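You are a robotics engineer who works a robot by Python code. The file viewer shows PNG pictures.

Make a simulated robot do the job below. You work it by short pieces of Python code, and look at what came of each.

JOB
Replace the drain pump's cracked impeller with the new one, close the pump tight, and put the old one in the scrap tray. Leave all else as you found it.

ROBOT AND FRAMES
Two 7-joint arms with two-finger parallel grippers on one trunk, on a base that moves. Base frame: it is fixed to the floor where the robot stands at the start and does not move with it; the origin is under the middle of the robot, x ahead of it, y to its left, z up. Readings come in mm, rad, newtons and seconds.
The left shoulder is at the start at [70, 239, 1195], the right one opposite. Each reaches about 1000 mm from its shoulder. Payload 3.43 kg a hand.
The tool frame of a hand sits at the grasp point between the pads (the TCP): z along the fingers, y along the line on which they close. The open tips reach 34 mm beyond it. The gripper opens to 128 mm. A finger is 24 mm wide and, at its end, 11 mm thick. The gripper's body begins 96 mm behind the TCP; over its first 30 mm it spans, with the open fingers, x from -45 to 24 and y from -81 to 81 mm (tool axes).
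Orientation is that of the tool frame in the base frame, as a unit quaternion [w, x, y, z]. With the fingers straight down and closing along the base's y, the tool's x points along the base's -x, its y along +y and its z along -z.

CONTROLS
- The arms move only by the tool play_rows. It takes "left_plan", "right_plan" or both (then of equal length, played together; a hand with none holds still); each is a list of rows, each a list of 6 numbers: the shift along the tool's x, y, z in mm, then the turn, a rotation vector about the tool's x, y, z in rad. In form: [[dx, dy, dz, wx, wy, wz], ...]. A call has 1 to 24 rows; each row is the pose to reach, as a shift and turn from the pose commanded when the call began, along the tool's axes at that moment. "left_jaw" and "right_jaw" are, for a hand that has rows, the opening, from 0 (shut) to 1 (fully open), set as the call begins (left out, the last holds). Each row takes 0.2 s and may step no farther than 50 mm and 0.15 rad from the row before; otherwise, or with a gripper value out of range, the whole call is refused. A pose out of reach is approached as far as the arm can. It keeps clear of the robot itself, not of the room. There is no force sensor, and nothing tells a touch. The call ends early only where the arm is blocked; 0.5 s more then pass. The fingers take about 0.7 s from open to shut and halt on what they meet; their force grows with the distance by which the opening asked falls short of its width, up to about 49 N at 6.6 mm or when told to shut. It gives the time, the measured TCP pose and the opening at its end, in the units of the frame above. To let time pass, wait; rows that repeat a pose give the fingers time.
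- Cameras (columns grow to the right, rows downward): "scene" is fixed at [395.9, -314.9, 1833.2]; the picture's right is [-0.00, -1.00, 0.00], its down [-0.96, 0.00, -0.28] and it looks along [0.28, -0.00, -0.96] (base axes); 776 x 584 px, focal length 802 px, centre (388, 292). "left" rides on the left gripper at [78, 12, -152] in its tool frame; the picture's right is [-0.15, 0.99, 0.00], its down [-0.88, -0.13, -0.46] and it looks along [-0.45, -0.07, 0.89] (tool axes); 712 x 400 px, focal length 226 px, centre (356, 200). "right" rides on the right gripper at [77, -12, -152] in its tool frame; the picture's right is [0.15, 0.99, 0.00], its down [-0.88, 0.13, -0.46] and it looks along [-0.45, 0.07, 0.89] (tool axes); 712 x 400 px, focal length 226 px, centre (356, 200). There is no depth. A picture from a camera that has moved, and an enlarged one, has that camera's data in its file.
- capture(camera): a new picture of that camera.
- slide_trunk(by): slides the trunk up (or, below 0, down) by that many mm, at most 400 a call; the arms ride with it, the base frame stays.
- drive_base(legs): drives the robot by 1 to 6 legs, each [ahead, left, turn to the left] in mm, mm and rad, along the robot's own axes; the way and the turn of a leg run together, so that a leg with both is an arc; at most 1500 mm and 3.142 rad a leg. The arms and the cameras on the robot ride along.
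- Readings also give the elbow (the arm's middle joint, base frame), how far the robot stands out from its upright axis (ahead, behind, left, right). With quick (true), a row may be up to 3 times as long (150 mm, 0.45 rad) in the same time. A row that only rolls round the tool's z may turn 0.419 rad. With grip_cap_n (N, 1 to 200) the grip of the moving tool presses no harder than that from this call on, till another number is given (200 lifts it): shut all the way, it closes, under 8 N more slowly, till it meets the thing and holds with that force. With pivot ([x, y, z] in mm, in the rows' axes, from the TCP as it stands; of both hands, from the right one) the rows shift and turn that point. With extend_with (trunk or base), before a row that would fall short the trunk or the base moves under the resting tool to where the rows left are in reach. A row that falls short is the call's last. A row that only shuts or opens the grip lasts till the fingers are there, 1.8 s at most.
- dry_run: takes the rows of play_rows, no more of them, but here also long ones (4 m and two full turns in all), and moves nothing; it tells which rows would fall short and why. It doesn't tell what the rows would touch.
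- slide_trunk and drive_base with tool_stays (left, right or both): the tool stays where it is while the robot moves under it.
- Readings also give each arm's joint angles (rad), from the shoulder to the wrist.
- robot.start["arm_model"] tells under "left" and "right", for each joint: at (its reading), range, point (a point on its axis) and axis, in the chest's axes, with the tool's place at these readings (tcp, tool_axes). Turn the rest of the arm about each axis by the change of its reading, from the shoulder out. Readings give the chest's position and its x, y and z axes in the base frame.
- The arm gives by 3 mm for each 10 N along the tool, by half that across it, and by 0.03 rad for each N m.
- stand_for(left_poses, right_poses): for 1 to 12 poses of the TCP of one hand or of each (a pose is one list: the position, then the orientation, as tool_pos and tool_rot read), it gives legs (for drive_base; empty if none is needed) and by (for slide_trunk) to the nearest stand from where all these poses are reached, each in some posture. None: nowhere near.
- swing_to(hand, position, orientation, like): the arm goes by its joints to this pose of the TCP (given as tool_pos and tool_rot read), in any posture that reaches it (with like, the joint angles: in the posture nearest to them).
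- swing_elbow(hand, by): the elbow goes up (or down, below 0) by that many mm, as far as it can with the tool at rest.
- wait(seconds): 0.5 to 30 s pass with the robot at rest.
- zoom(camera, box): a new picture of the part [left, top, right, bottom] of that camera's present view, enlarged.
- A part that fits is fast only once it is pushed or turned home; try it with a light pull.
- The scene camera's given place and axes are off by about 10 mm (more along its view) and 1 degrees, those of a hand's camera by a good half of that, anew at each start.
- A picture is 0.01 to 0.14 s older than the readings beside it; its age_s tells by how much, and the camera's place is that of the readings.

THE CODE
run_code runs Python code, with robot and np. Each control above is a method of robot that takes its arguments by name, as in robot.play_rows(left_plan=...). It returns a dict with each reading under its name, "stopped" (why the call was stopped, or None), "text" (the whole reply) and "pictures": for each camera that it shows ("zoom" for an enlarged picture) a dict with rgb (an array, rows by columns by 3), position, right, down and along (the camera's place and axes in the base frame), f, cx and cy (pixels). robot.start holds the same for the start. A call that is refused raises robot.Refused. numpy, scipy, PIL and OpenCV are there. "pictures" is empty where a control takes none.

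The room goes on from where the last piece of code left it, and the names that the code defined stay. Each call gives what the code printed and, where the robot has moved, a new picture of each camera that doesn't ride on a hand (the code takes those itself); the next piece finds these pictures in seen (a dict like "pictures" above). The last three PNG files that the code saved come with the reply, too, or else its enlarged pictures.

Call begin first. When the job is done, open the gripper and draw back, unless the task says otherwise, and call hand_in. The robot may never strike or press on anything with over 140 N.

Request:
begin()

```text
The code runs in /workdir/runs/start0.
t: 0.0
left_tool_pos: [520.5, -36.7, 1228.6]
left_tool_rot: [-0.001, 0.0, 1.0, 0.001]
left_finger_gap: 127.9
left_joint angles: [1.845, 0.14, -1.18, 1.573, -1.276, 1.983, -1.592]
left_elbow: [479.8, 269.0, 1324.9]
right_tool_pos: [479.0, -551.6, 1225.2]
right_tool_rot: [0.0, 0.0, 1.0, 0.0]
right_finger_gap: 128.2
right_joint angles: [-0.176, 2.133, 0.328, 1.632, 2.129, -1.639, 0.225]
right_elbow: [142.8, -595.6, 1423.2]
trunk travel left (down, up): [-675.0, 265.0]
robot x, y, heading: [-1.9, 0.1, 0.003]
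stands out: [582.0, 299.0, 340.0, 679.0]
chest position: [3.6, -1.7, 1193.6]
chest axes: [[1.0, 0.0, -0.0035], [0.0, 1.0, 0.002], [0.0035, -0.002, 1.0]]
at 0 s; pictures: scene
```

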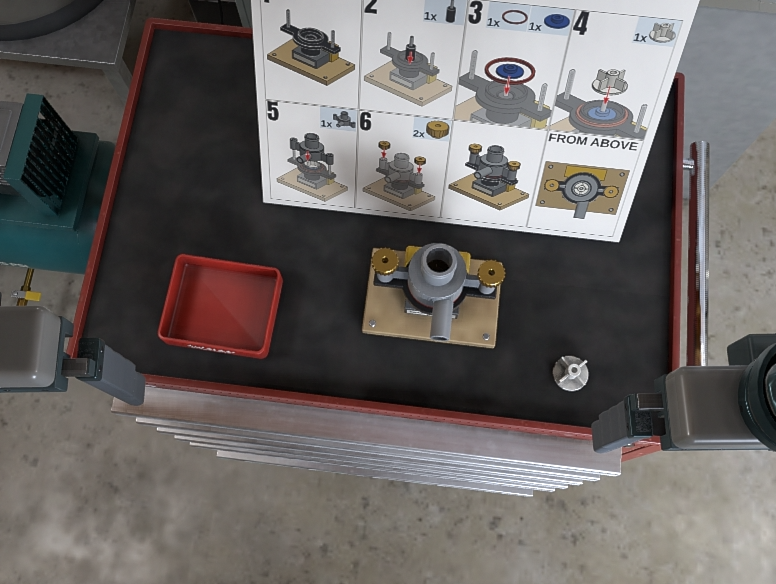

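```python
from PIL import Image
def save(p,name):
    Image.fromarray(np.asarray(p['rgb']).astype(np.uint8)).save(name)
r=robot.zoom(camera='scene',box=[245,0,475,230]); save(r['pictures']['zoom'],'a.png'); print(r['text'])
r=robot.zoom(camera='scene',box=[445,0,705,250]); save(r['pictures']['zoom'],'b.png')
r=robot.zoom(camera='scene',box=[350,220,520,360]); save(r['pictures']['zoom'],'c.png')
print({k:v for k,v in r['pictures']['zoom'].items() if k!='rgb'})
print(robot.start.keys()); print(robot.start['arm_model'])
```

```text
2.54 times; it has an f, cx and cy of its own
{'position': array([ 395.9, -314.9, 1833.2]), 'right': array([-0.0021, -1.    ,  0.    ]), 'down': array([-0.9607,  0.002 , -0.2776]), 'along': array([ 2.776e-01, -6.000e-04, -9.607e-01]), 'f': 3346.6, 'cx': 191.9, 'cy': 300.3, 'age_s': 0.066}
dict_keys(['stopped', 'text', 't', 'left_tool_pos', 'left_tool_rot', 'left_finger_gap', 'left_joint angles', 'left_elbow', 'right_tool_pos', 'right_tool_rot', 'right_finger_gap', 'right_joint angles', 'right_elbow', 'trunk travel left (down, up)', 'robot x, y, heading', 'stands out', 'chest position', 'chest axes', 'pictures', 'arm_model'])
{'left': {'at': [1.84516, 0.1391, -1.17914, 1.57272, -1.27514, 1.98322, -1.59157], 'range': [[-1.15192, 2.96706], [-0.40143, 2.56563], [-2.56563, 2.56563], [0.03491, 2.51327], [-2.86234, 2.86234], [-2.00713, 2.00713], [-3.00197, 3.00197]], 'point': [[65.8, 165.7, 0.3], [65.8, 241.8, 0.1], [188.2, 259.7, 35.0], [474.4, 271.6, 129.6], [507.2, 177.6, 181.9], [511.1, -31.8, 274.3], [511.4, -32.0, 219.3]], 'axis': [[0.0, -1.0, 0.002], [-0.2744, 0.0019, 0.9616], [-0.9523, -0.1393, -0.2714], [0.3045, -0.3799, -0.8735], [-0.0166, 0.9148, -0.4036], [0.9998, 0.0208, 0.0059], [-0.006, 0.0029, 1.0]], 'slides': [False, False, False, False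, False, False, False], 'tcp': [512.5, -32.5, 38.3], 'tool_axes': [[-1.0, 0.0, -0.006], [0.0, 1.0, -0.0029], [0.006, -0.0029, -1.0]]}, 'right': {'at': [-0.1761, 2.13314, 0.32847, 1.63136, 2.1293, -1.63939, 0.22585], 'range': [[-1.15192, 2.96706], [-0.40143, 2.56563], [-2.56563, 2.56563], [0.03491, 2.51327], [-2.86234, 2.86234], [-2.00713, 2.00713], [-3.00197, 3.00197]], 'point': [[65.8, -160.9, 0.9], [65.8, -237.1, 1.1], [77.6, -345.6, 68.8], [137.0, -593.4, 230.3], [246.6, -596.6, 255.6], [469.1, -545.5, 272.5], [469.4, -545.7, 217.5]], 'axis': [[0.0, -1.0, 0.002], [-0.9851, 0.0003, 0.1718], [0.0916, -0.8449, 0.527], [-0.1802, 0.5064, 0.8432], [0.972, 0.223, 0.0738], [0.2233, -0.9747, 0.0047], [0.0062, -0.0034, -1.0]], 'slides': [False, False, False, False, False, False, False], 'tcp': [470.5, -546.3, 36.5], 'tool_axes': [[-1.0, 0.0006, -0.0062], [0.0006, 1.0, -0.0034], [0.0062, -0.0034, -1.0]]}}
at 0 s; pictures: a.png, b.png, c.png
```

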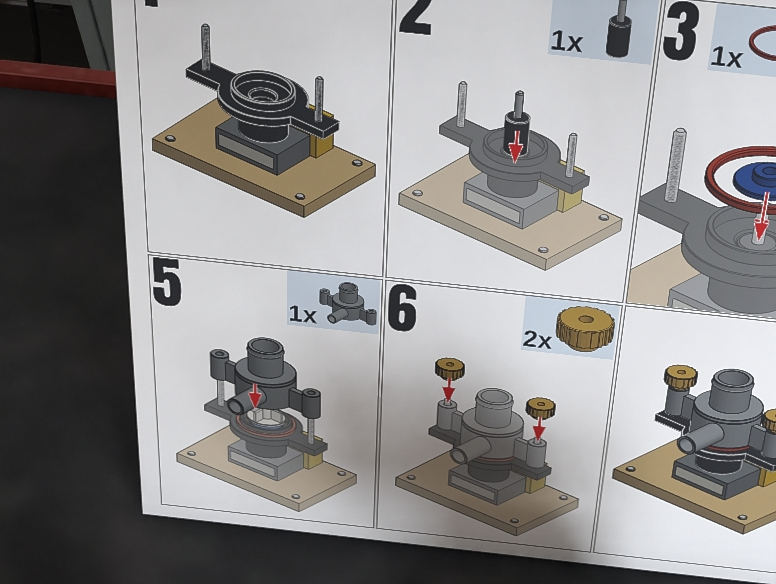

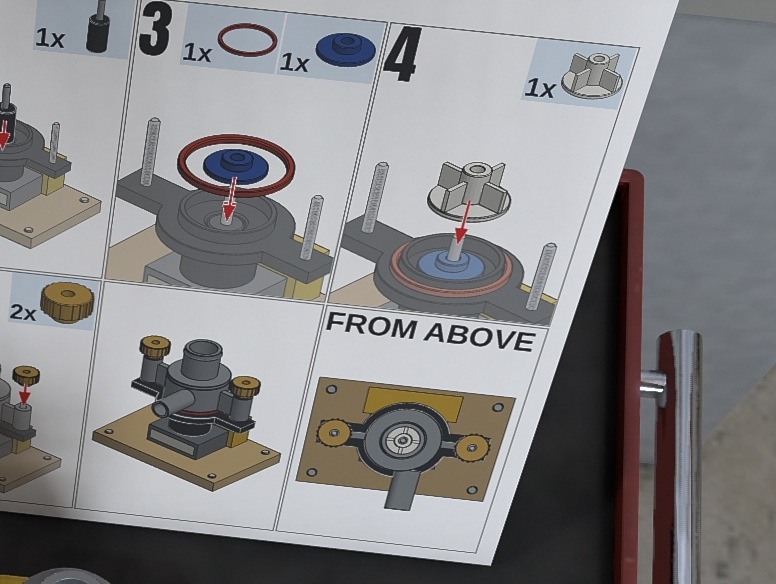

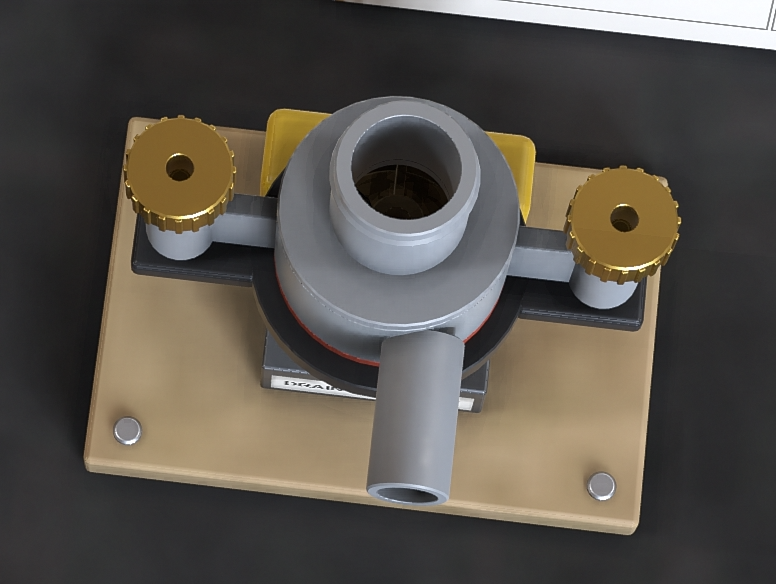

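```python
r=robot.zoom(camera='scene',box=[530,335,615,410]); save(r['pictures']['zoom'],'a.png')
r=robot.capture(camera='left'); save(r['pictures']['left'],'b.png'); PL0=r['pictures']['left']
r=robot.capture(camera='right'); save(r['pictures']['right'],'c.png'); PR0=r['pictures']['right']
print(r['text'])
print({k:v for k,v in PR0.items() if k!='rgb'})
```

```text
taken
{'position': array([ 402.5, -562.9, 1378.2]), 'right': array([-1.449e-01,  9.894e-01,  9.000e-04]), 'down': array([0.8811, 0.1286, 0.455 ]), 'along': array([ 0.4502,  0.0667, -0.8905]), 'f': 226.3, 'cx': 356.0, 'cy': 200.0, 'age_s': 0.043}
at 0 s; pictures: a.png, b.png, c.png
```

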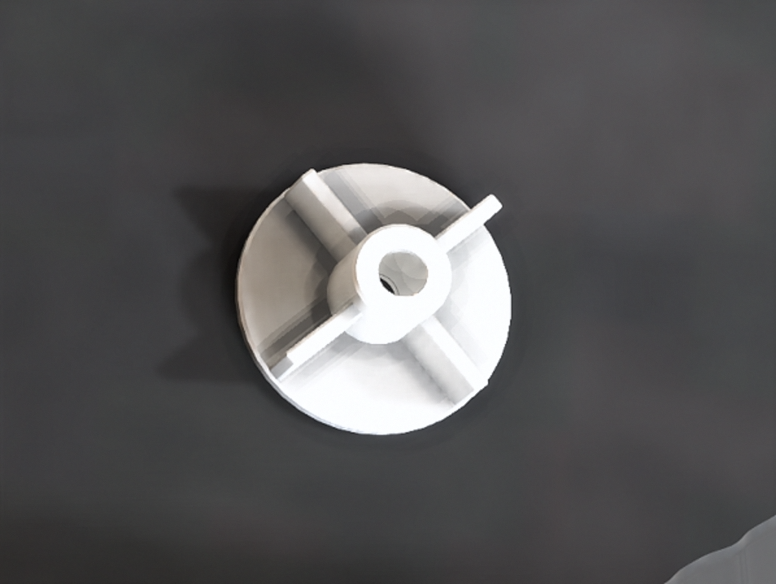

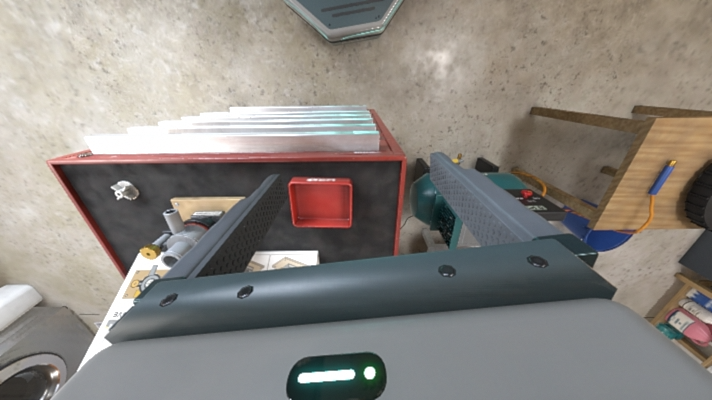

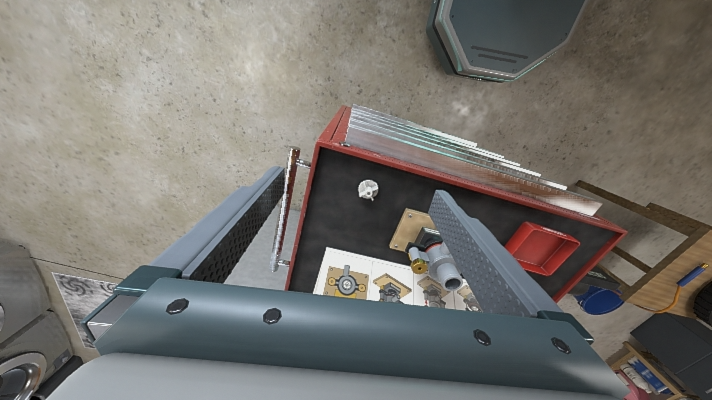

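```python
from scipy.spatial.transform import Rotation as Rot
np.set_printoptions(precision=2,suppress=True)
def ray(p,u,v):
    d=np.array(p['along'])+np.array(p['right'])*(u-p['cx'])/p['f']+np.array(p['down'])*(v-p['cy'])/p['f']
    return np.array(p['position'],float),d/np.linalg.norm(d)
def tri(*obs):
    A=np.zeros((3,3));b=np.zeros(3);rs=[ray(*o) for o in obs]
    for o,d in rs:
        M=np.eye(3)-np.outer(d,d);A+=M;b+=M@o
    x=np.linalg.solve(A,b)
    return x,[round(float(np.linalg.norm(np.cross(x-o,d))),2) for o,d in rs]
def atz(p,u,v,z):
    o,d=ray(p,u,v);return o+d*(z-o[2])/d[2]
def proj(p,X):
    d=np.array(X,float)-np.array(p['position']);z=d@np.array(p['along'])
    return np.array([p['cx']+p['f']*(d@np.array(p['right']))/z,p['cy']+p['f']*(d@np.array(p['down']))/z])
S0=robot.start['pictures']['scene']
print(tri((S0,574.4,369.9),(PL0,120,190),(PR0,368,189)))
print(tri((S0,491.5,272),(PL0,149,252),(PR0,420,267)))
print(tri((S0,439,259),(PL0,171,262),(PR0,453,284)))
r=robot.zoom(camera='right',box=[340,160,500,300]); save(r['pictures']['zoom'],'a.png');ZR0=r['pictures']['zoom']
r=robot.zoom(camera='left',box=[90,160,250,290]); save(r['pictures']['zoom'],'b.png');ZL0=r['pictures']['zoom']
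r=robot.zoom(camera='scene',box=[140,240,300,370]); save(r['pictures']['zoom'],'c.png')
```

```text
(array([ 563.25, -513.95,  979.25]), [8.63, 6.04, 12.81])
(array([ 644.51, -415.21, 1083.55]), [11.45, 7.23, 14.65])
(array([ 652.3 , -362.94, 1105.71]), [12.87, 6.9, 14.93])
at 0 s; pictures: a.png, b.png, c.png
```

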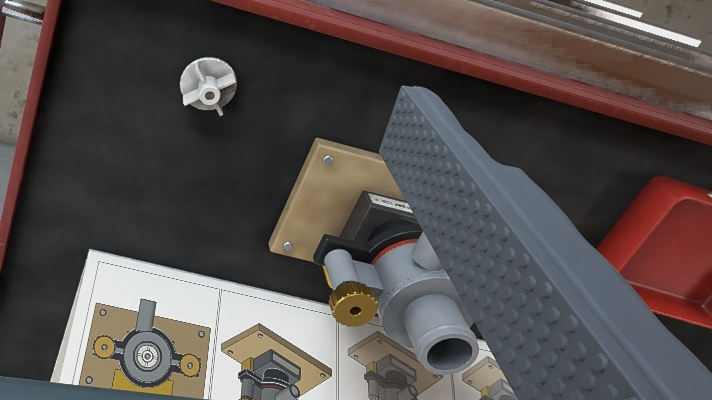

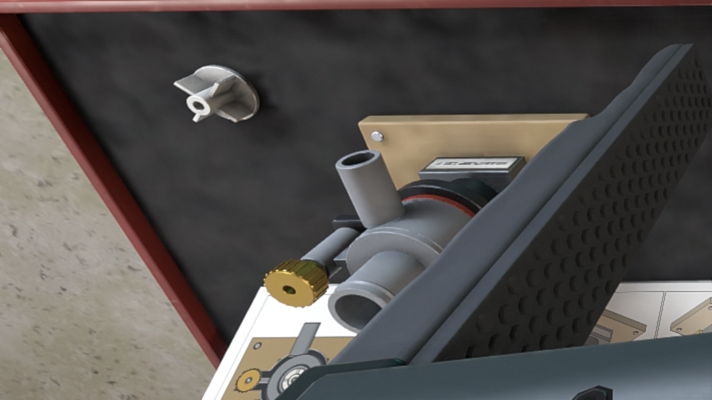

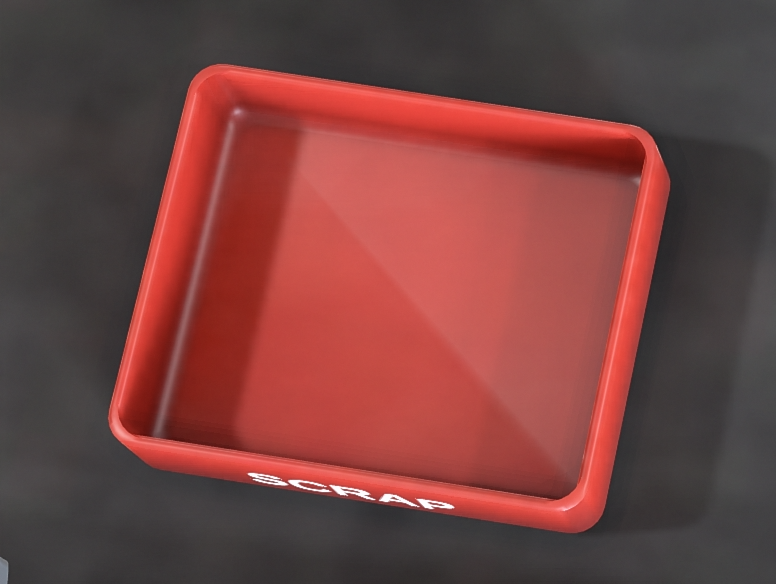

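```python
import time,pickle
R0=np.diag([-1.,1,-1])
def q2R(q): return Rot.from_quat([q[1],q[2],q[3],q[0]]).as_matrix()
def R2q(R):
    q=Rot.from_matrix(R).as_quat();return [float(q[3]),float(q[0]),float(q[1]),float(q[2])]
def Rz(a): return Rot.from_rotvec([0,0,a]).as_matrix()
def Ry(a): return Rot.from_rotvec([0,a,0]).as_matrix()
def Rx(a): return Rot.from_rotvec([a,0,0]).as_matrix()
def down(yaw_deg=0): return Rz(np.radians(yaw_deg))@R0
ST={'last':robot.start}
def meas(h,r=None):
    r=r or ST['last'];return np.array(r[h+'_tool_pos'],float),q2R(r[h+'_tool_rot'])
CMD={h:meas(h) for h in('left','right')}
def sync(h): CMD[h]=meas(h)
def rows_to(h,poses):
    p0,Rc=CMD[h]
    return [[float(x) for x in np.r_[Rc.T@(p-p0),Rot.from_matrix(Rc.T@R).as_rotvec()]] for p,R in poses]
def interp(a,b,step=40,astep=0.12,n=None):
    rv=Rot.from_matrix(a[1].T@b[1]).as_rotvec()
    n=n or max(1,int(np.ceil(max(np.linalg.norm(b[0]-a[0])/step,np.linalg.norm(rv)/astep)-1e-9)))
    return [(a[0]+(b[0]-a[0])*i/n,a[1]@Rot.from_rotvec(rv*i/n).as_matrix()) for i in range(1,n+1)]
def play(h,poses,jaw=None,**kw):
    r=None
    for i in range(0,len(poses),24):
        ch=poses[i:i+24];a={h+'_plan':rows_to(h,ch)}
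        if jaw is not None and i==0:a[h+'_jaw']=float(jaw)
        r=robot.play_rows(**a,**kw);ST['last']=r
        if r['stopped']:
            print('STOPPED',r['stopped']);sync(h);return r
        CMD[h]=ch[-1]
    return r
def rep(h='right'):
    r=ST['last'];p,R=meas(h);pc,Rc=CMD[h]
    print(h,'t',r['t'],'pos',p,'err',p-pc,'rerr(mrad)',1000*Rot.from_matrix(R@Rc.T).as_rotvec(),'gap',r[h+'_finger_gap'],'j',np.array(r[h+'_joint angles']))
def go(h,p=None,R=None,jaw=None,step=40,astep=0.12,hold=0,quiet=False,**kw):
    p=CMD[h][0] if p is None else np.array(p,float);R=CMD[h][1] if R is None else R
    poses=interp(CMD[h],(p,R),step,astep);poses+=[poses[-1]]*hold
    r=play(h,poses,jaw,**kw)
    if not quiet:rep(h)
    return r
def cap(c):
    p=robot.capture(camera=c)['pictures'][c]
    if c!='scene':p['tool']=meas(c)
    p['cam']=c
    return p
def zoom(c,box):
    p=robot.zoom(camera=c,box=[float(x) for x in box])['pictures']['zoom']
    if c!='scene':p['tool']=meas(c)
    p['cam']=c
    return p
print(atz(S0,620,241,950),atz(S0,263,202,950))
r=go('right',[600,-380,1225],down(0))
print(r['text'])
p=cap('right');save(p,'a.png')
print(p['tool'][1].T@(p['position']-p['tool'][0]),p['tool'][1].T@np.array([p['right'],p['down'],p['along']]).T)
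z=zoom('right',[256,110,456,260]);save(z,'b.png')
```

```text
[ 712.51 -586.4   950.  ] [ 762.36 -167.65  950.  ]
right t 2.6 pos [ 599.6 -377.9 1226.3] err [-0.4  2.1  1.3] rerr(mrad) [2. 2. 0.] gap 128.2 j [-0.62  2.41  0.74  1.51  2.23 -1.55  0.48]
t: 2.6
left_tool_pos: [520.5, -36.4, 1228.7]
left_tool_rot: [-0.001, 0.0, 1.0, 0.001]
left_finger_gap: 127.9
left_joint angles: [1.847, 0.138, -1.178, 1.571, -1.274, 1.984, -1.59]
left_elbow: [480.1, 266.3, 1323.0]
right_tool_pos: [599.6, -377.9, 1226.3]
right_tool_rot: [-0.001, 0.0, 1.0, 0.001]
right_finger_gap: 128.2
right_joint angles: [-0.616, 2.412, 0.74, 1.506, 2.227, -1.546, 0.478]
right_elbow: [283.3, -511.4, 1455.9]
right joints allow a turn about the tool's z of: [2.618, -3.665]
trunk travel left (down, up): [-675.0, 265.0]
robot x, y, heading: [-1.9, 0.1, 0.003]
stands out: [652.0, 299.0, 340.0, 598.0]
chest position: [4.5, -3.4, 1193.2]
chest axes: [[1.0, 0.0001, -0.004], [-0.0001, 1.0, 0.0014], [0.004, -0.0014, 1.0]]
[  77.61  -11.49 -153.87] [[ 0.15 -0.88 -0.45]
 [ 0.99  0.13  0.07]
 [-0.   -0.46  0.89]]
at 3 s; pictures: scene, a.png, b.png
```

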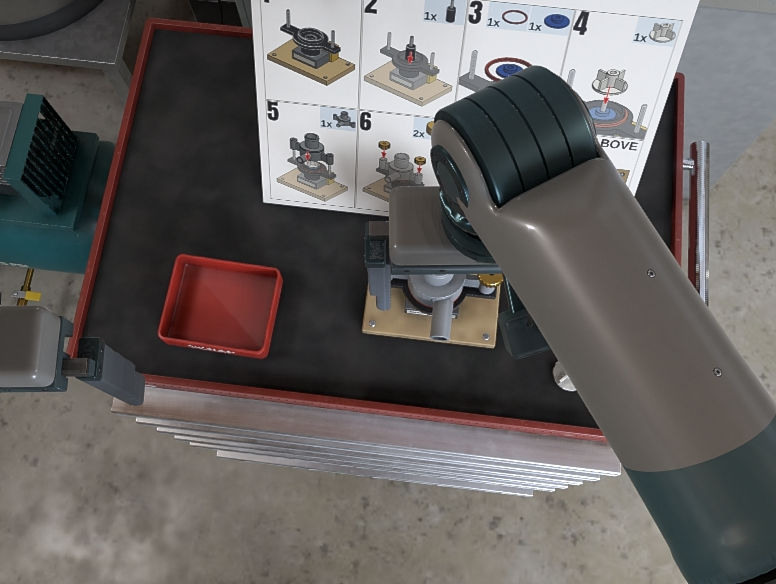

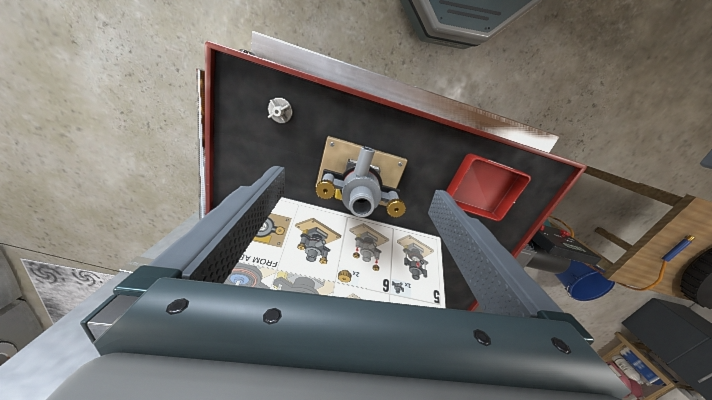

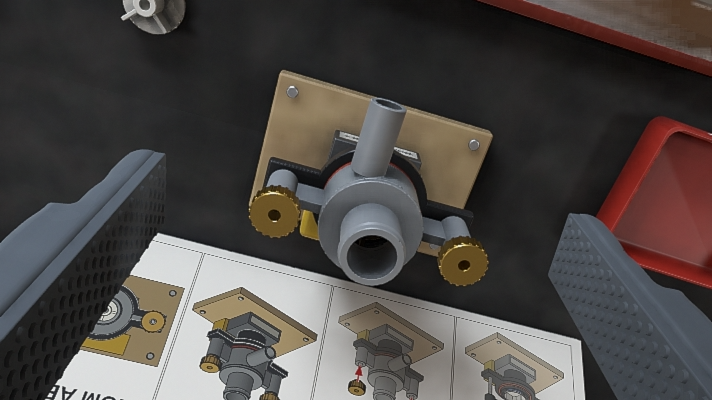

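```python
def zoom_at(c,X,half=60,full=None):
    full=full or cap(c);u,v=proj(full,X);H,W=full['rgb'].shape[:2]
    hw=half*W/H
    u=np.clip(u,hw,W-hw);v=np.clip(v,half,H-half)
    return zoom(c,[u-hw,v-half,u+hw,v+half])
PC=np.array([640,-365,1040.])
VIEWS=[]
def view(X=PC,half=60):
    f=cap('right');z=zoom_at('right',X,half,f);VIEWS.append((f,z))
    print('  cam in tool',f['tool'][1].T@(f['position']-f['tool'][0]))
view()
for p,R in [([640,-365,1185],down(0)),([630,-365,1185],down(50)),([630,-365,1190],down(100)),([600,-400,1200],down(20)),([630,-365,1185],down(-50)),([640,-365,1190],down(-100)),([600,-330,1200],Rx(0.3)@down(-20)),([580,-400,1170],Ry(-0.35)@down(0))]:
    r=go('right',p,R)
    if r['stopped']:break
    view()
def sheet(ims,cols=2,name='a.png',scale=1):
    ims=[np.asarray(i['rgb'] if isinstance(i,dict) else i).astype(np.uint8) for i in ims]
    h=max(i.shape[0] for i in ims);w=max(i.shape[1] for i in ims);rows=(len(ims)+cols-1)//cols
    o=np.zeros((rows*h,cols*w,3),np.uint8)
    for k,i in enumerate(ims):o[k//cols*h:k//cols*h+i.shape[0],k%cols*w:k%cols*w+i.shape[1]]=i
    im=Image.fromarray(o)
    if scale!=1:im=im.resize((int(o.shape[1]*scale),int(o.shape[0]*scale)),Image.LANCZOS)
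    im.save(name)
sheet([v[1] for v in VIEWS[:4]],name='a.png');sheet([v[1] for v in VIEWS[4:8]],name='b.png');sheet([v[1] for v in VIEWS[8:]],name='c.png')
```

```text
cam in tool [  77.61  -11.49 -153.87]
right t 3.6 pos [ 638.2 -363.7 1187.5] err [-1.8  1.3  2.5] rerr(mrad) [2. 2. 0.] gap 128.2 j [-0.76  2.45  0.81  1.44  2.18 -1.5   0.48]
  cam in tool [  76.21  -11.39 -153.47]
right t 5.7 pos [ 630.6 -363.  1185.5] err [0.6 2.  0.5] rerr(mrad) [-0.85  1.81  0.95] gap 128.2 j [-0.82  2.38  0.95  1.48  2.09 -1.57 -0.32]
  cam in tool [  77.37  -10.3  -153.07]
right t 7.9 pos [ 631.2 -363.6 1190.4] err [1.2 1.4 0.4] rerr(mrad) [4.1  1.78 5.25] gap 128.2 j [-0.88  2.36  1.07  1.47  2.04 -1.64 -1.17]
  cam in tool [  76.64   -9.68 -153.64]
right t 10.7 pos [ 598.4 -399.2 1200.8] err [-1.6  0.8  0.8] rerr(mrad) [ 2.32 -1.62  0.63] gap 128.2 j [-0.7   2.32  0.86  1.54  2.11 -1.59  0.16]
  cam in tool [  75.53  -10.82 -154.09]
right t 13.5 pos [ 630.1 -364.7 1187.3] err [0.1 0.3 2.3] rerr(mrad) [2.66 0.97 0.86] gap 128.2 j [-0.72  2.44  0.77  1.48  2.2  -1.48  1.36]
  cam in tool [  79.89  -11.42 -153.  ]
right t 15.7 pos [ 640.4 -363.9 1189.7] err [ 0.4  1.1 -0.3] rerr(mrad) [ 3.31  5.39 -5.25] gap 128.2 j [-0.74  2.46  0.77  1.43  2.21 -1.49  2.21]
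  cam in tool [  77.9   -12.16 -155.15]
right t 18.6 pos [ 600.1 -327.  1202.2] err [0.1 3.  2.2] rerr(mrad) [-0.16  0.58 -2.77] gap 128.2 j [-0.85  2.25  1.09  1.55  2.25 -1.52  0.94]
  cam in tool [  78.22  -12.56 -153.38]
right t 20.8 pos [ 579.6 -398.2 1172. ] err [-0.4  1.8  2. ] rerr(mrad) [-1.97  4.25 -0.35] gap 128.2 j [-0.72  2.06  1.03  1.93  1.75 -1.41  0.77]
  cam in tool [  76.96  -10.58 -153.12]
at 21 s; pictures: scene, a.png, b.png, c.png
```

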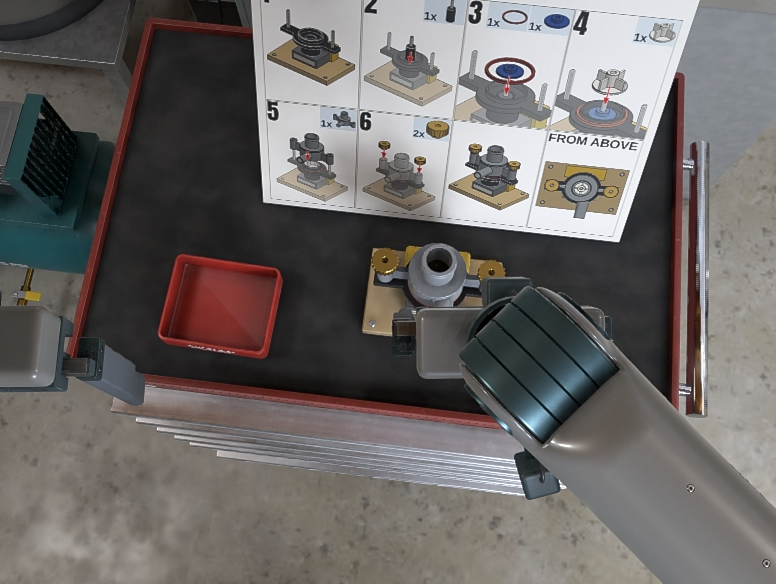

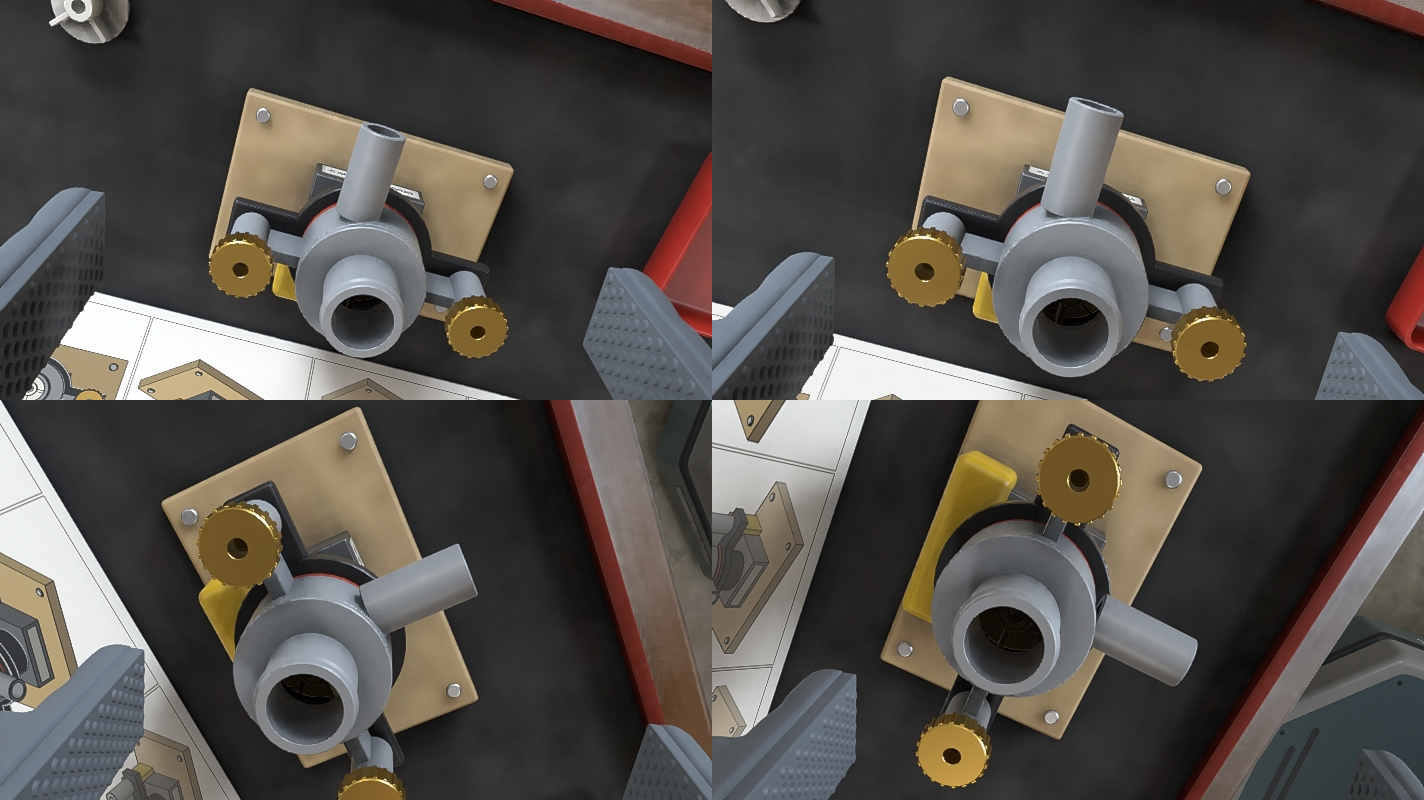

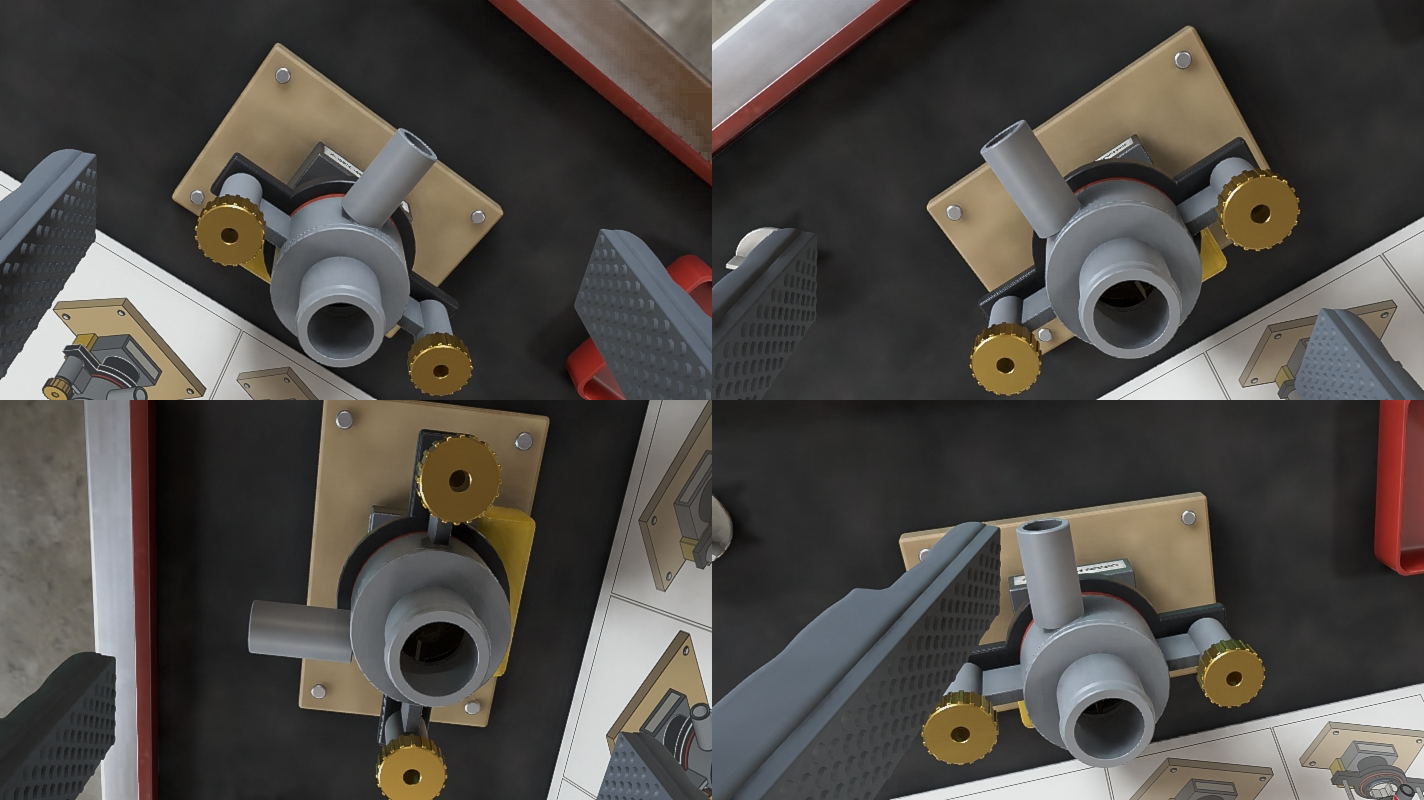

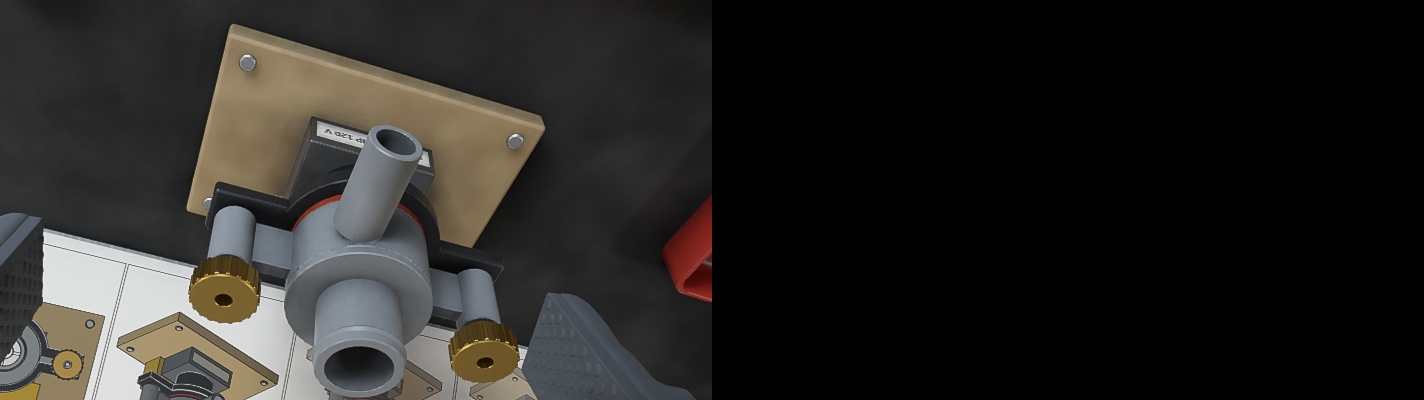

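```python
from scipy.optimize import least_squares
OB=[
dict(nR=(240.5,269.5),nL=(478,332),FR=(263,116),FL=(490,182),IN=(362,322)),
dict(nR=(212.5,271),nL=(497.5,349.5),FR=(248.5,107),FL=(511.5,187),BL=(454,334),IN=(356.5,333)),
dict(nR=(237,148),FR=(348,41),BR=(189,117),FL=(454,291),IN=(305,308)),
dict(nR=(366.5,79.5),nL=(239.5,356),FR=(461,79.5),FL=(339.5,317),BL=(193,249.5),IN=(294,242)),
dict(nR=(229.5,235.5),nL=(441,371),FR=(282.5,75.5),BR=(197,197.5),FL=(478,217),IN=(341,325)),
dict(nR=(293.5,365.5),nL=(548.5,213.5),FR=(242,213),FL=(471,60),BR=(333,335),IN=(419,313)),
dict(nR=(411.5,377.5),nL=(459.5,81),FR=(318,291.5),FL=(344.5,20),BL=(524,41),BR=(473,307),IN=(437,259)),
dict(nR=(248.5,334.5),nL=(522.5,279),FL=(476.5,118),IN=(398,329)),
dict(nR=(223.5,300),nL=(485,362.5),FR=(247.5,63),FL=(515,142),IN=(360,368))]
names=['nR','nL','FR','FL','BR','BL','IN']
def camR(p):
    M=np.array([p['right'],p['down'],p['along']],float).T
    U,_,Vt=np.linalg.svd(M);return U@Vt
def corr(p,c,extra=None):
    Rc=camR(p);q=dict(p);pos=np.array(p['position'])+Rc@c[:3];Rn=Rc@Rot.from_rotvec(c[3:6]).as_matrix()
    if extra is not None:
        pos=pos+extra[:3];Rn=Rot.from_rotvec(extra[3:]).as_matrix()@Rn
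    q['position']=pos;q['right'],q['down'],q['along']=Rn.T;return q
X0=np.array([tri(*[(VIEWS[i][1],*o[n]) for i,o in enumerate(OB) if n in o])[0] for n in names]);print(X0)
def res(x):
    X=x[6:].reshape(-1,3);out=[]
    for i,o in enumerate(OB):
        q=corr(VIEWS[i][1],x[:6])
        for n,uv in o.items():out+=list((proj(q,X[names.index(n)])-uv)*(0.4 if n=='IN' else 1))
    return np.r_[out,x[:3]/5,x[3:6]/0.01]
s=least_squares(res,np.r_[np.zeros(6),X0.ravel()],x_scale='jac')
print(s.x[:3],s.x[3:6]*1000,np.sqrt(np.mean(s.fun[:-6]**2)));print(s.x[6:].reshape(-1,3));print(s.fun)
cov=np.linalg.inv(s.jac.T@s.jac);print(np.sqrt(np.diag(cov)))
for f,z in VIEWS: print(1000*Rot.from_matrix((f['tool'][1].T@camR(f))@(VIEWS[0][0]['tool'][1].T@camR(VIEWS[0][0])).T).as_rotvec(), f['position']-z['position'])
```

```text
[[ 655.01 -413.08 1098.19]
 [ 669.85 -310.65 1098.16]
 [ 615.59 -416.69  998.27]
 [ 632.54 -296.2   999.56]
 [ 691.89 -426.92 1001.75]
 [ 706.69 -309.2  1006.85]
 [ 662.04 -362.02 1115.59]]
[-4.66 -5.14  5.38] [  9.14   6.01 -13.9 ] 0.9744599072001631
[[ 656.75 -416.31 1080.97]
 [ 670.41 -309.7  1080.27]
 [ 615.87 -421.3   975.48]
 [ 631.92 -294.78  975.13]
 [ 695.55 -430.97  974.14]
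 [ 711.18 -304.9   973.93]
 [ 663.41 -363.29 1098.68]]
[-1.   -0.57 -1.44 -0.88 -0.97 -0.91 -0.98 -0.8  -0.38 -0.88  2.1   0.64
  1.67 -0.31  1.77  0.71  0.98  0.25  1.34 -0.5   1.4  -0.78 -0.58 -2.51
 -0.17 -1.33 -0.46 -0.63 -0.83 -0.79 -0.38 -0.94 -1.02  0.62 -1.27 -0.39
 -1.17  0.42 -1.61  0.68 -1.33 -0.52 -0.89  0.72  1.02 -0.67  1.16 -0.35
  1.39 -0.62  1.4  -0.38  1.45 -0.04  0.16  1.47 -0.77  1.91 -1.28  2.59
 -0.65  1.83 -1.29  2.43  0.28  1.26 -0.55  1.21 -0.41 -0.56 -0.17 -0.59
  0.31  0.51 -0.28  0.02 -0.68  0.77 -0.19 -0.44  0.13 -0.04  0.49  0.13
  0.3  -0.64  0.68 -0.48 -0.17 -0.59  0.45  0.49  0.81  0.12  0.65 -0.13
  1.13 -0.65 -0.44 -0.24 -0.93 -1.03  1.08  0.91  0.6  -1.39]
[0.5  0.86 0.71 0.   0.   0.   0.23 0.21 0.74 0.26 0.26 0.73 0.23 0.25
 1.04 0.26 0.33 1.1  0.52 0.39 1.62 0.52 0.45 1.81 0.45 0.33 1.11]
[0. 0. 0.] [0. 0. 0.]
[ 0.78  1.19 -0.64] [0. 0. 0.]
[0.02 1.5  0.08] [0. 0. 0.]
[-1.93  2.85  0.18] [0. 0. 0.]
[ 0.9   2.97 -0.01] [0. 0. 0.]
[ 0.24  1.08 -1.5 ] [0. 0. 0.]
[ 1.08  0.41 -2.33] [0. 0. 0.]
[ 0.06 -0.32 -1.  ] [0. 0. 0.]
[ 0.41  0.72 -0.04] [0. 0. 0.]
at 21 s; pictures: none, as the robot has not moved
```

```python
CAL={'right':s.x[:6].copy()};PT=dict(zip(names,s.x[6:].reshape(-1,3)))
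def C(p): return corr(p,CAL[p['cam']])
cm=[([600,-380,1225],down(0)),([640,-365,1185],down(0)),([630,-365,1185],down(50)),([630,-365,1190],down(100)),([600,-400,1200],down(20)),([630,-365,1185],down(-50)),([640,-365,1190],down(-100)),([600,-330,1200],Rx(0.3)@down(-20)),([580,-400,1170],Ry(-0.35)@down(0))]
MT=np.mean([f['tool'][1].T@(f['position']-f['tool'][0]) for f,z in VIEWS],0)
MR=Rot.from_matrix([f['tool'][1].T@camR(f) for f,z in VIEWS]).mean().as_matrix()
print(MT,MR)
def tool_from_cam(f):
    R=camR(f)@MR.T;return np.array(f['position'])-R@MT,R
for (f,z),(p,R) in zip(VIEWS,cm):
    a,b=tool_from_cam(f);print(a-p,1000*Rot.from_matrix(b@R.T).as_rotvec(),'| read',f['tool'][0]-p)
import cv2
def circ(X,r,n=72): 
    a=np.linspace(0,2*np.pi,n);return np.array(X)+r*np.c_[np.cos(a),np.sin(a),0*a]
def overlay(p,curves,scale=2,cal=True):
    im=cv2.resize(np.asarray(p['rgb']).astype(np.uint8),None,fx=scale,fy=scale,interpolation=cv2.INTER_CUBIC);q=C(p) if cal else p
    cols=[(0,255,0),(255,0,255),(0,255,255),(255,0,0),(255,255,0)]
    for k,c in enumerate(curves):
        c=np.atleast_2d(c);uv=np.array([proj(q,X) for X in c])*scale-0.5
        if len(c)==1:cv2.drawMarker(im,tuple(int(round(x)) for x in uv[0]),cols[k%5],cv2.MARKER_CROSS,12,1)
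        else:cv2.polylines(im,[(uv*16).astype(np.int32)],False,cols[k%5],1,cv2.LINE_AA,4)
    return im
f=VIEWS[-1][0];p,R=tool_from_cam(f)
def T(pts,pose): return pose[0]+np.array(pts,float)@pose[1].T
cv=[T([[-12,s_*64,-30],[-12,s_*64,34],[12,s_*64,34],[12,s_*64,-30]],(p,R)) for s_ in(1,-1)]
zf=zoom('right',[236,130,496,276])
Image.fromarray(overlay(zf,cv)).save('a.png')
zz=zoom_at('right',[660,-363,1060],45)
ax=(PT['nR']+PT['nL'])/2
def at(P,z): return np.array([P[0],P[1],z])
cv=[circ(at(PT[n],z),13) for n in('nR','nL') for z in (1080.6,1070)]+[circ(at(ax,1098.7),15),circ(at(ax,1072),27)]
Image.fromarray(overlay(zz,cv)).save('b.png')
```

```text
[  77.37  -11.16 -153.64] [[ 0.15 -0.88 -0.45]
 [ 0.99  0.13  0.07]
 [-0.   -0.45  0.89]]
[-0.45  1.74  1.61] [ 2.17  0.85 -0.59] | read [-0.4  2.1  1.3]
[-0.65  0.97  2.31] [1.39 2.04 0.06] | read [-1.8  1.3  2.5]
[-0.06  2.49 -0.1 ] [-1.01  2.15  0.28] | read [0.6 2.  0.5]
[-0.6   1.56  0.3 ] [2.06 3.55 4.49] | read [1.2 1.4 0.4]
[-0.19  1.5   1.1 ] [ 1.02 -0.16  0.05] | read [-1.6  0.8  0.8]
[-1.68  2.1   1.67] [2.56 0.96 1.78] | read [0.1 0.3 2.3]
[-0.51  1.7   1.26] [ 2.74  6.41 -3.5 ] | read [ 0.4  1.1 -0.3]
[-0.96  2.04  1.75] [-0.56 -0.91 -2.8 ] | read [0.1 3.  2.2]
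[0.22 2.3  1.7 ] [-2.01  3.81 -0.94] | read [-0.4  1.8  2. ]
at 21 s; pictures: a.png, b.png
```

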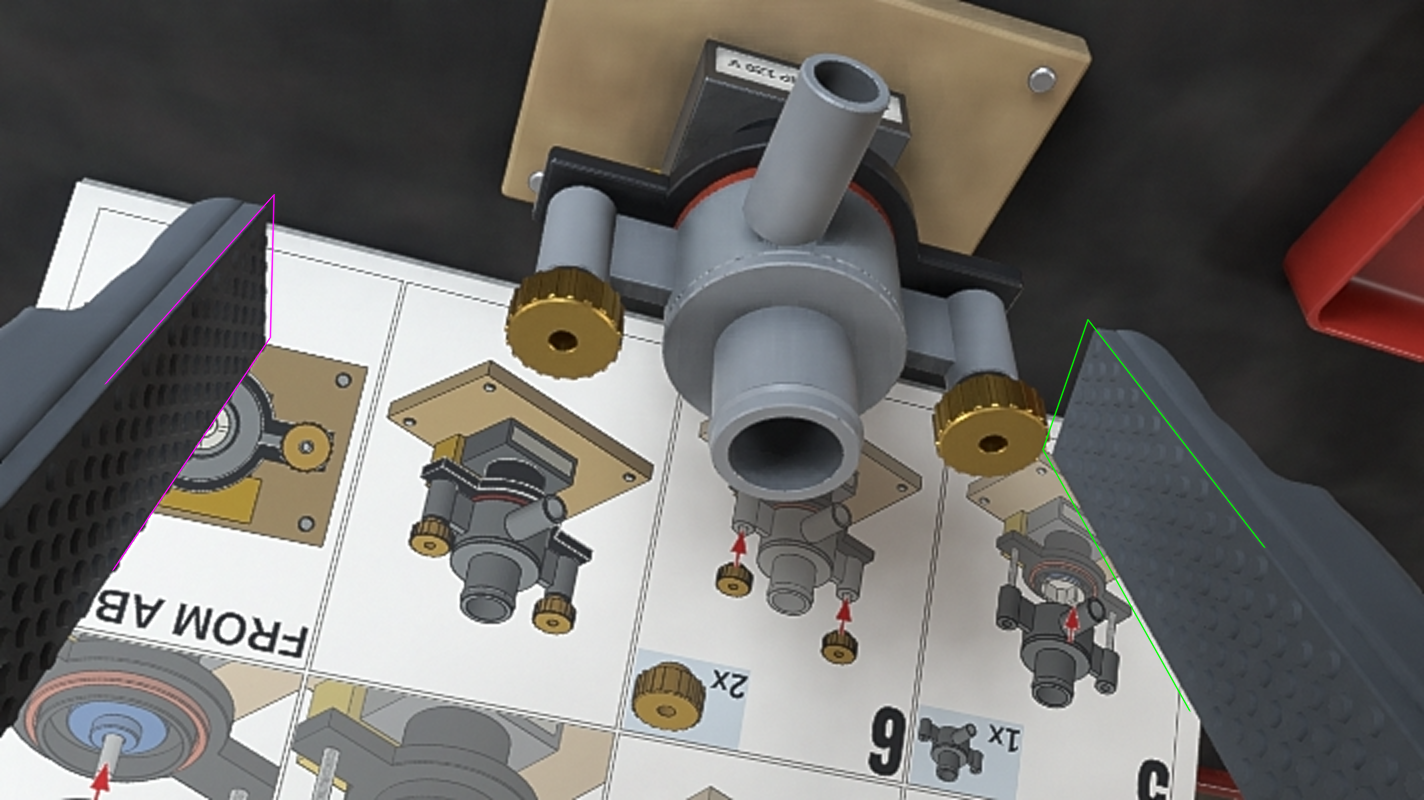

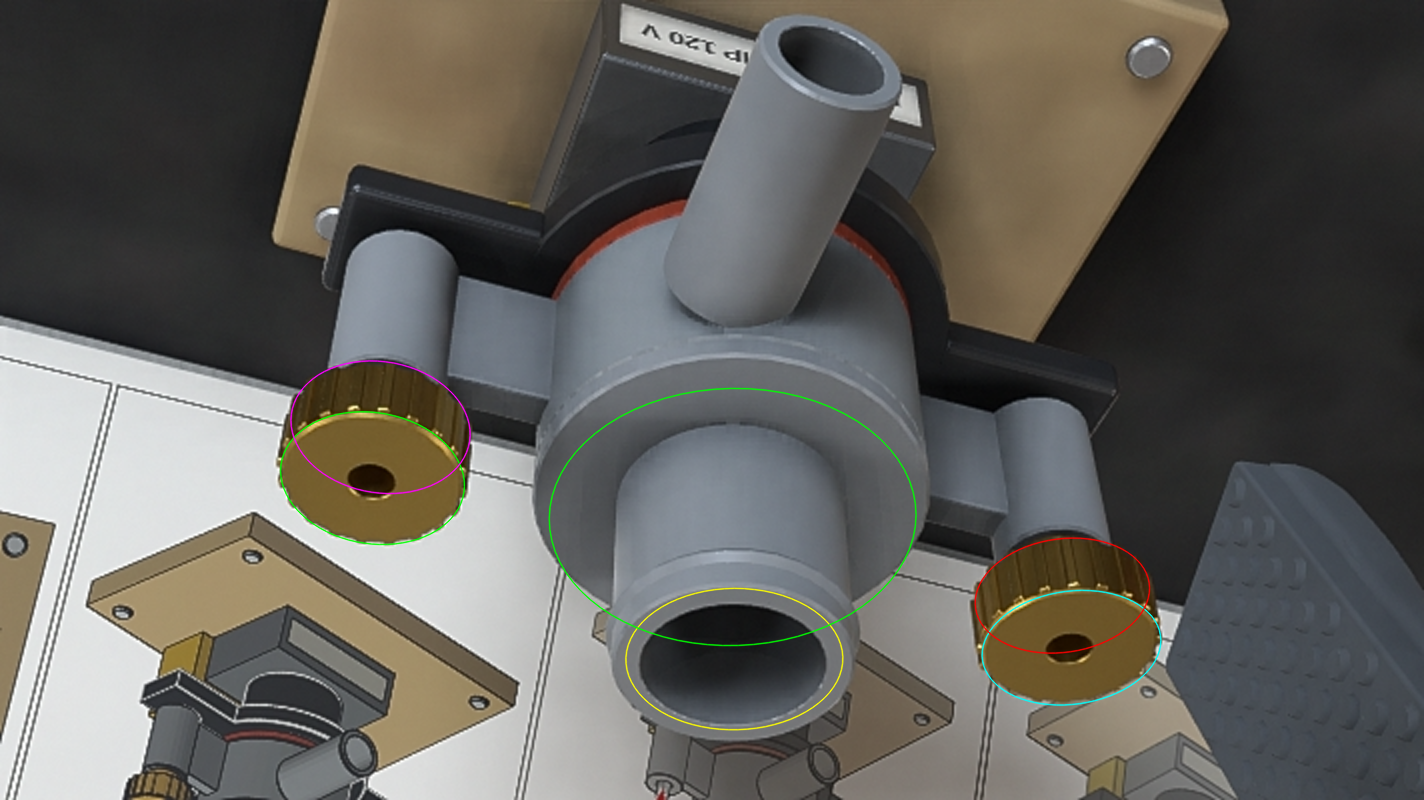

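```python
BIAS=np.array([-0.5,1.8,1.2])
CMD['right']=(CMD['right'][0]+BIAS,CMD['right'][1])   # the tracked aim had the noise of the first reading
go('right',[656.7,-416.3,1165],down(-7),jaw=34/128)
RLo=Rz(np.radians(-45))@Ry(np.radians(-60))@R0
poses=interp(CMD['left'],(np.array([500,-190,1130.]),RLo),40,0.12)
print(len(poses));print(robot.dry_run(left_plan=rows_to('left',poses))['text'])
```

```text
right t 22.9 pos [ 656.6 -414.4 1165.1] err [-0.1  1.9  0.1] rerr(mrad) [ 2.   -0.12 -1.92] gap 34.6 j [-0.92  2.34  1.01  1.35  2.01 -1.61  0.56]
11
every row is in reach
at 23 s; pictures: scene
```

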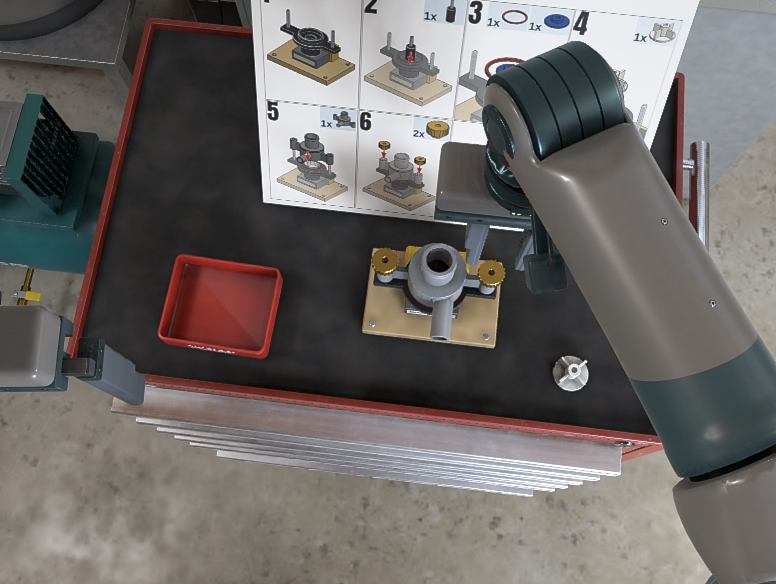

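```python
r=go('left',[500,-190,1130],RLo)
print(r['left_elbow'],r['right_elbow'],r['chest position'])
f=cap('left');save(f,'a.png')
ZL1=zoom_at('left',[663,-363,1075],75,f);save(ZL1,'b.png')
f=cap('right');print(tool_from_cam(f)[0]-CMD['right'][0]);rep()
```

```text
left t 26.4 pos [ 501.1 -190.1 1132.1] err [ 1.1 -0.1  2.1] rerr(mrad) [-2.44  0.79  1.61] gap 127.9 j [ 1.7   0.13 -1.51  2.24 -2.46  1.35 -1.68]
[496.9, 266.5, 1250.4] [332.2, -524.2, 1374.9] [5.2, -2.5, 1192.6]
[0.56 0.75 0.71]
right t 26.4 pos [ 656.8 -414.3 1165.1] err [0.1 2.  0.1] rerr(mrad) [ 2.   -0.12 -1.92] gap 34.6 j [-0.92  2.35  1.01  1.34  2.01 -1.61  0.56]
at 26 s; pictures: scene, a.png, b.png
```

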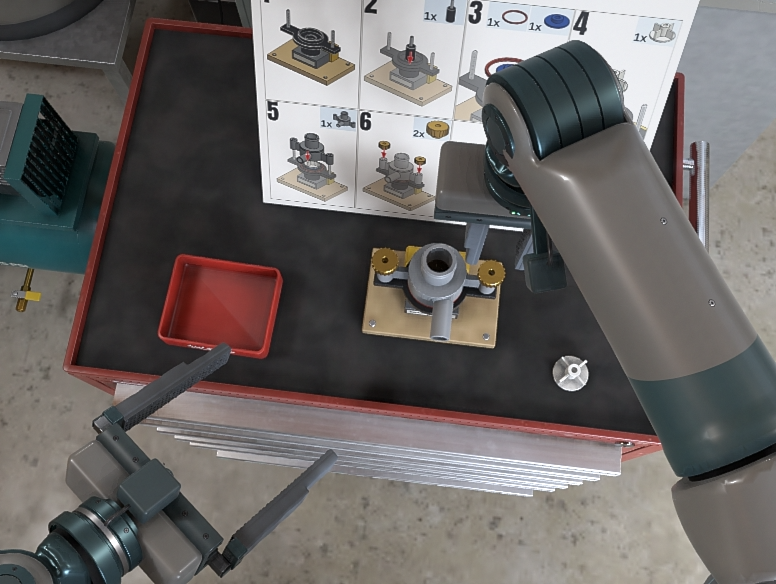

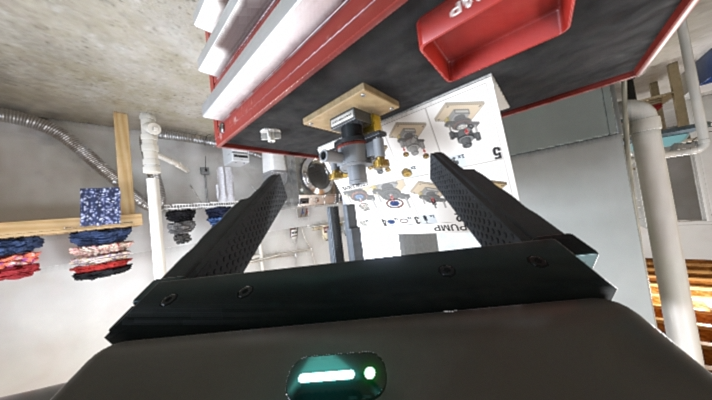

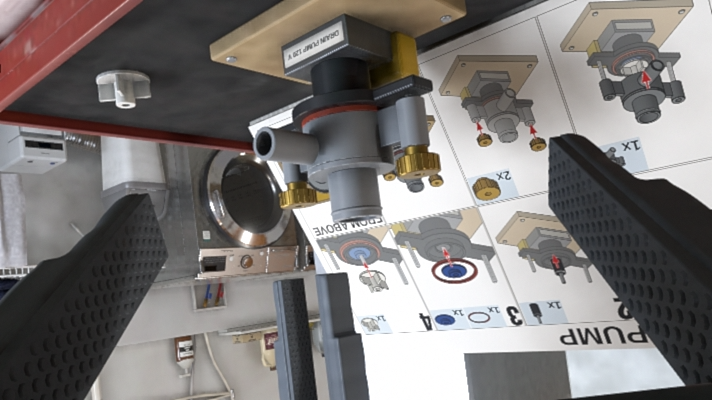

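```python
def flip(p): return np.ascontiguousarray(np.asarray(p['rgb'] if isinstance(p,dict) else p)[::-1,::-1])
z=zoom('left',[320,160,530,278]);Image.fromarray(flip(z)).save('c.png')
RLo=Rz(np.radians(-32))@Ry(np.radians(-62))@R0
poses=interp(CMD['left'],(np.array([530,-275,1100.]),RLo),40,0.12)
d=robot.dry_run(left_plan=rows_to('left',poses))['text'];print(d)
if 'every row' in d:
    r=go('left',[530,-275,1100],RLo);print(r['left_elbow'])
    f=cap('left');Image.fromarray(flip(f)).save('a.png')
    ZL1=zoom_at('left',[663,-363,1070],70,f);Image.fromarray(flip(ZL1)).resize((1424,800),Image.LANCZOS).save('b.png')
```

```text
every row is in reach
left t 27.5 pos [ 528.9 -274.4 1101. ] err [-1.1  0.6  1. ] rerr(mrad) [3.31 0.32 2.85] gap 127.9 j [ 1.66 -0.15 -1.58  1.95 -2.58  1.52 -1.54]
[486.1, 145.0, 1230.4]
at 28 s; pictures: scene, c.png, a.png, b.png
```

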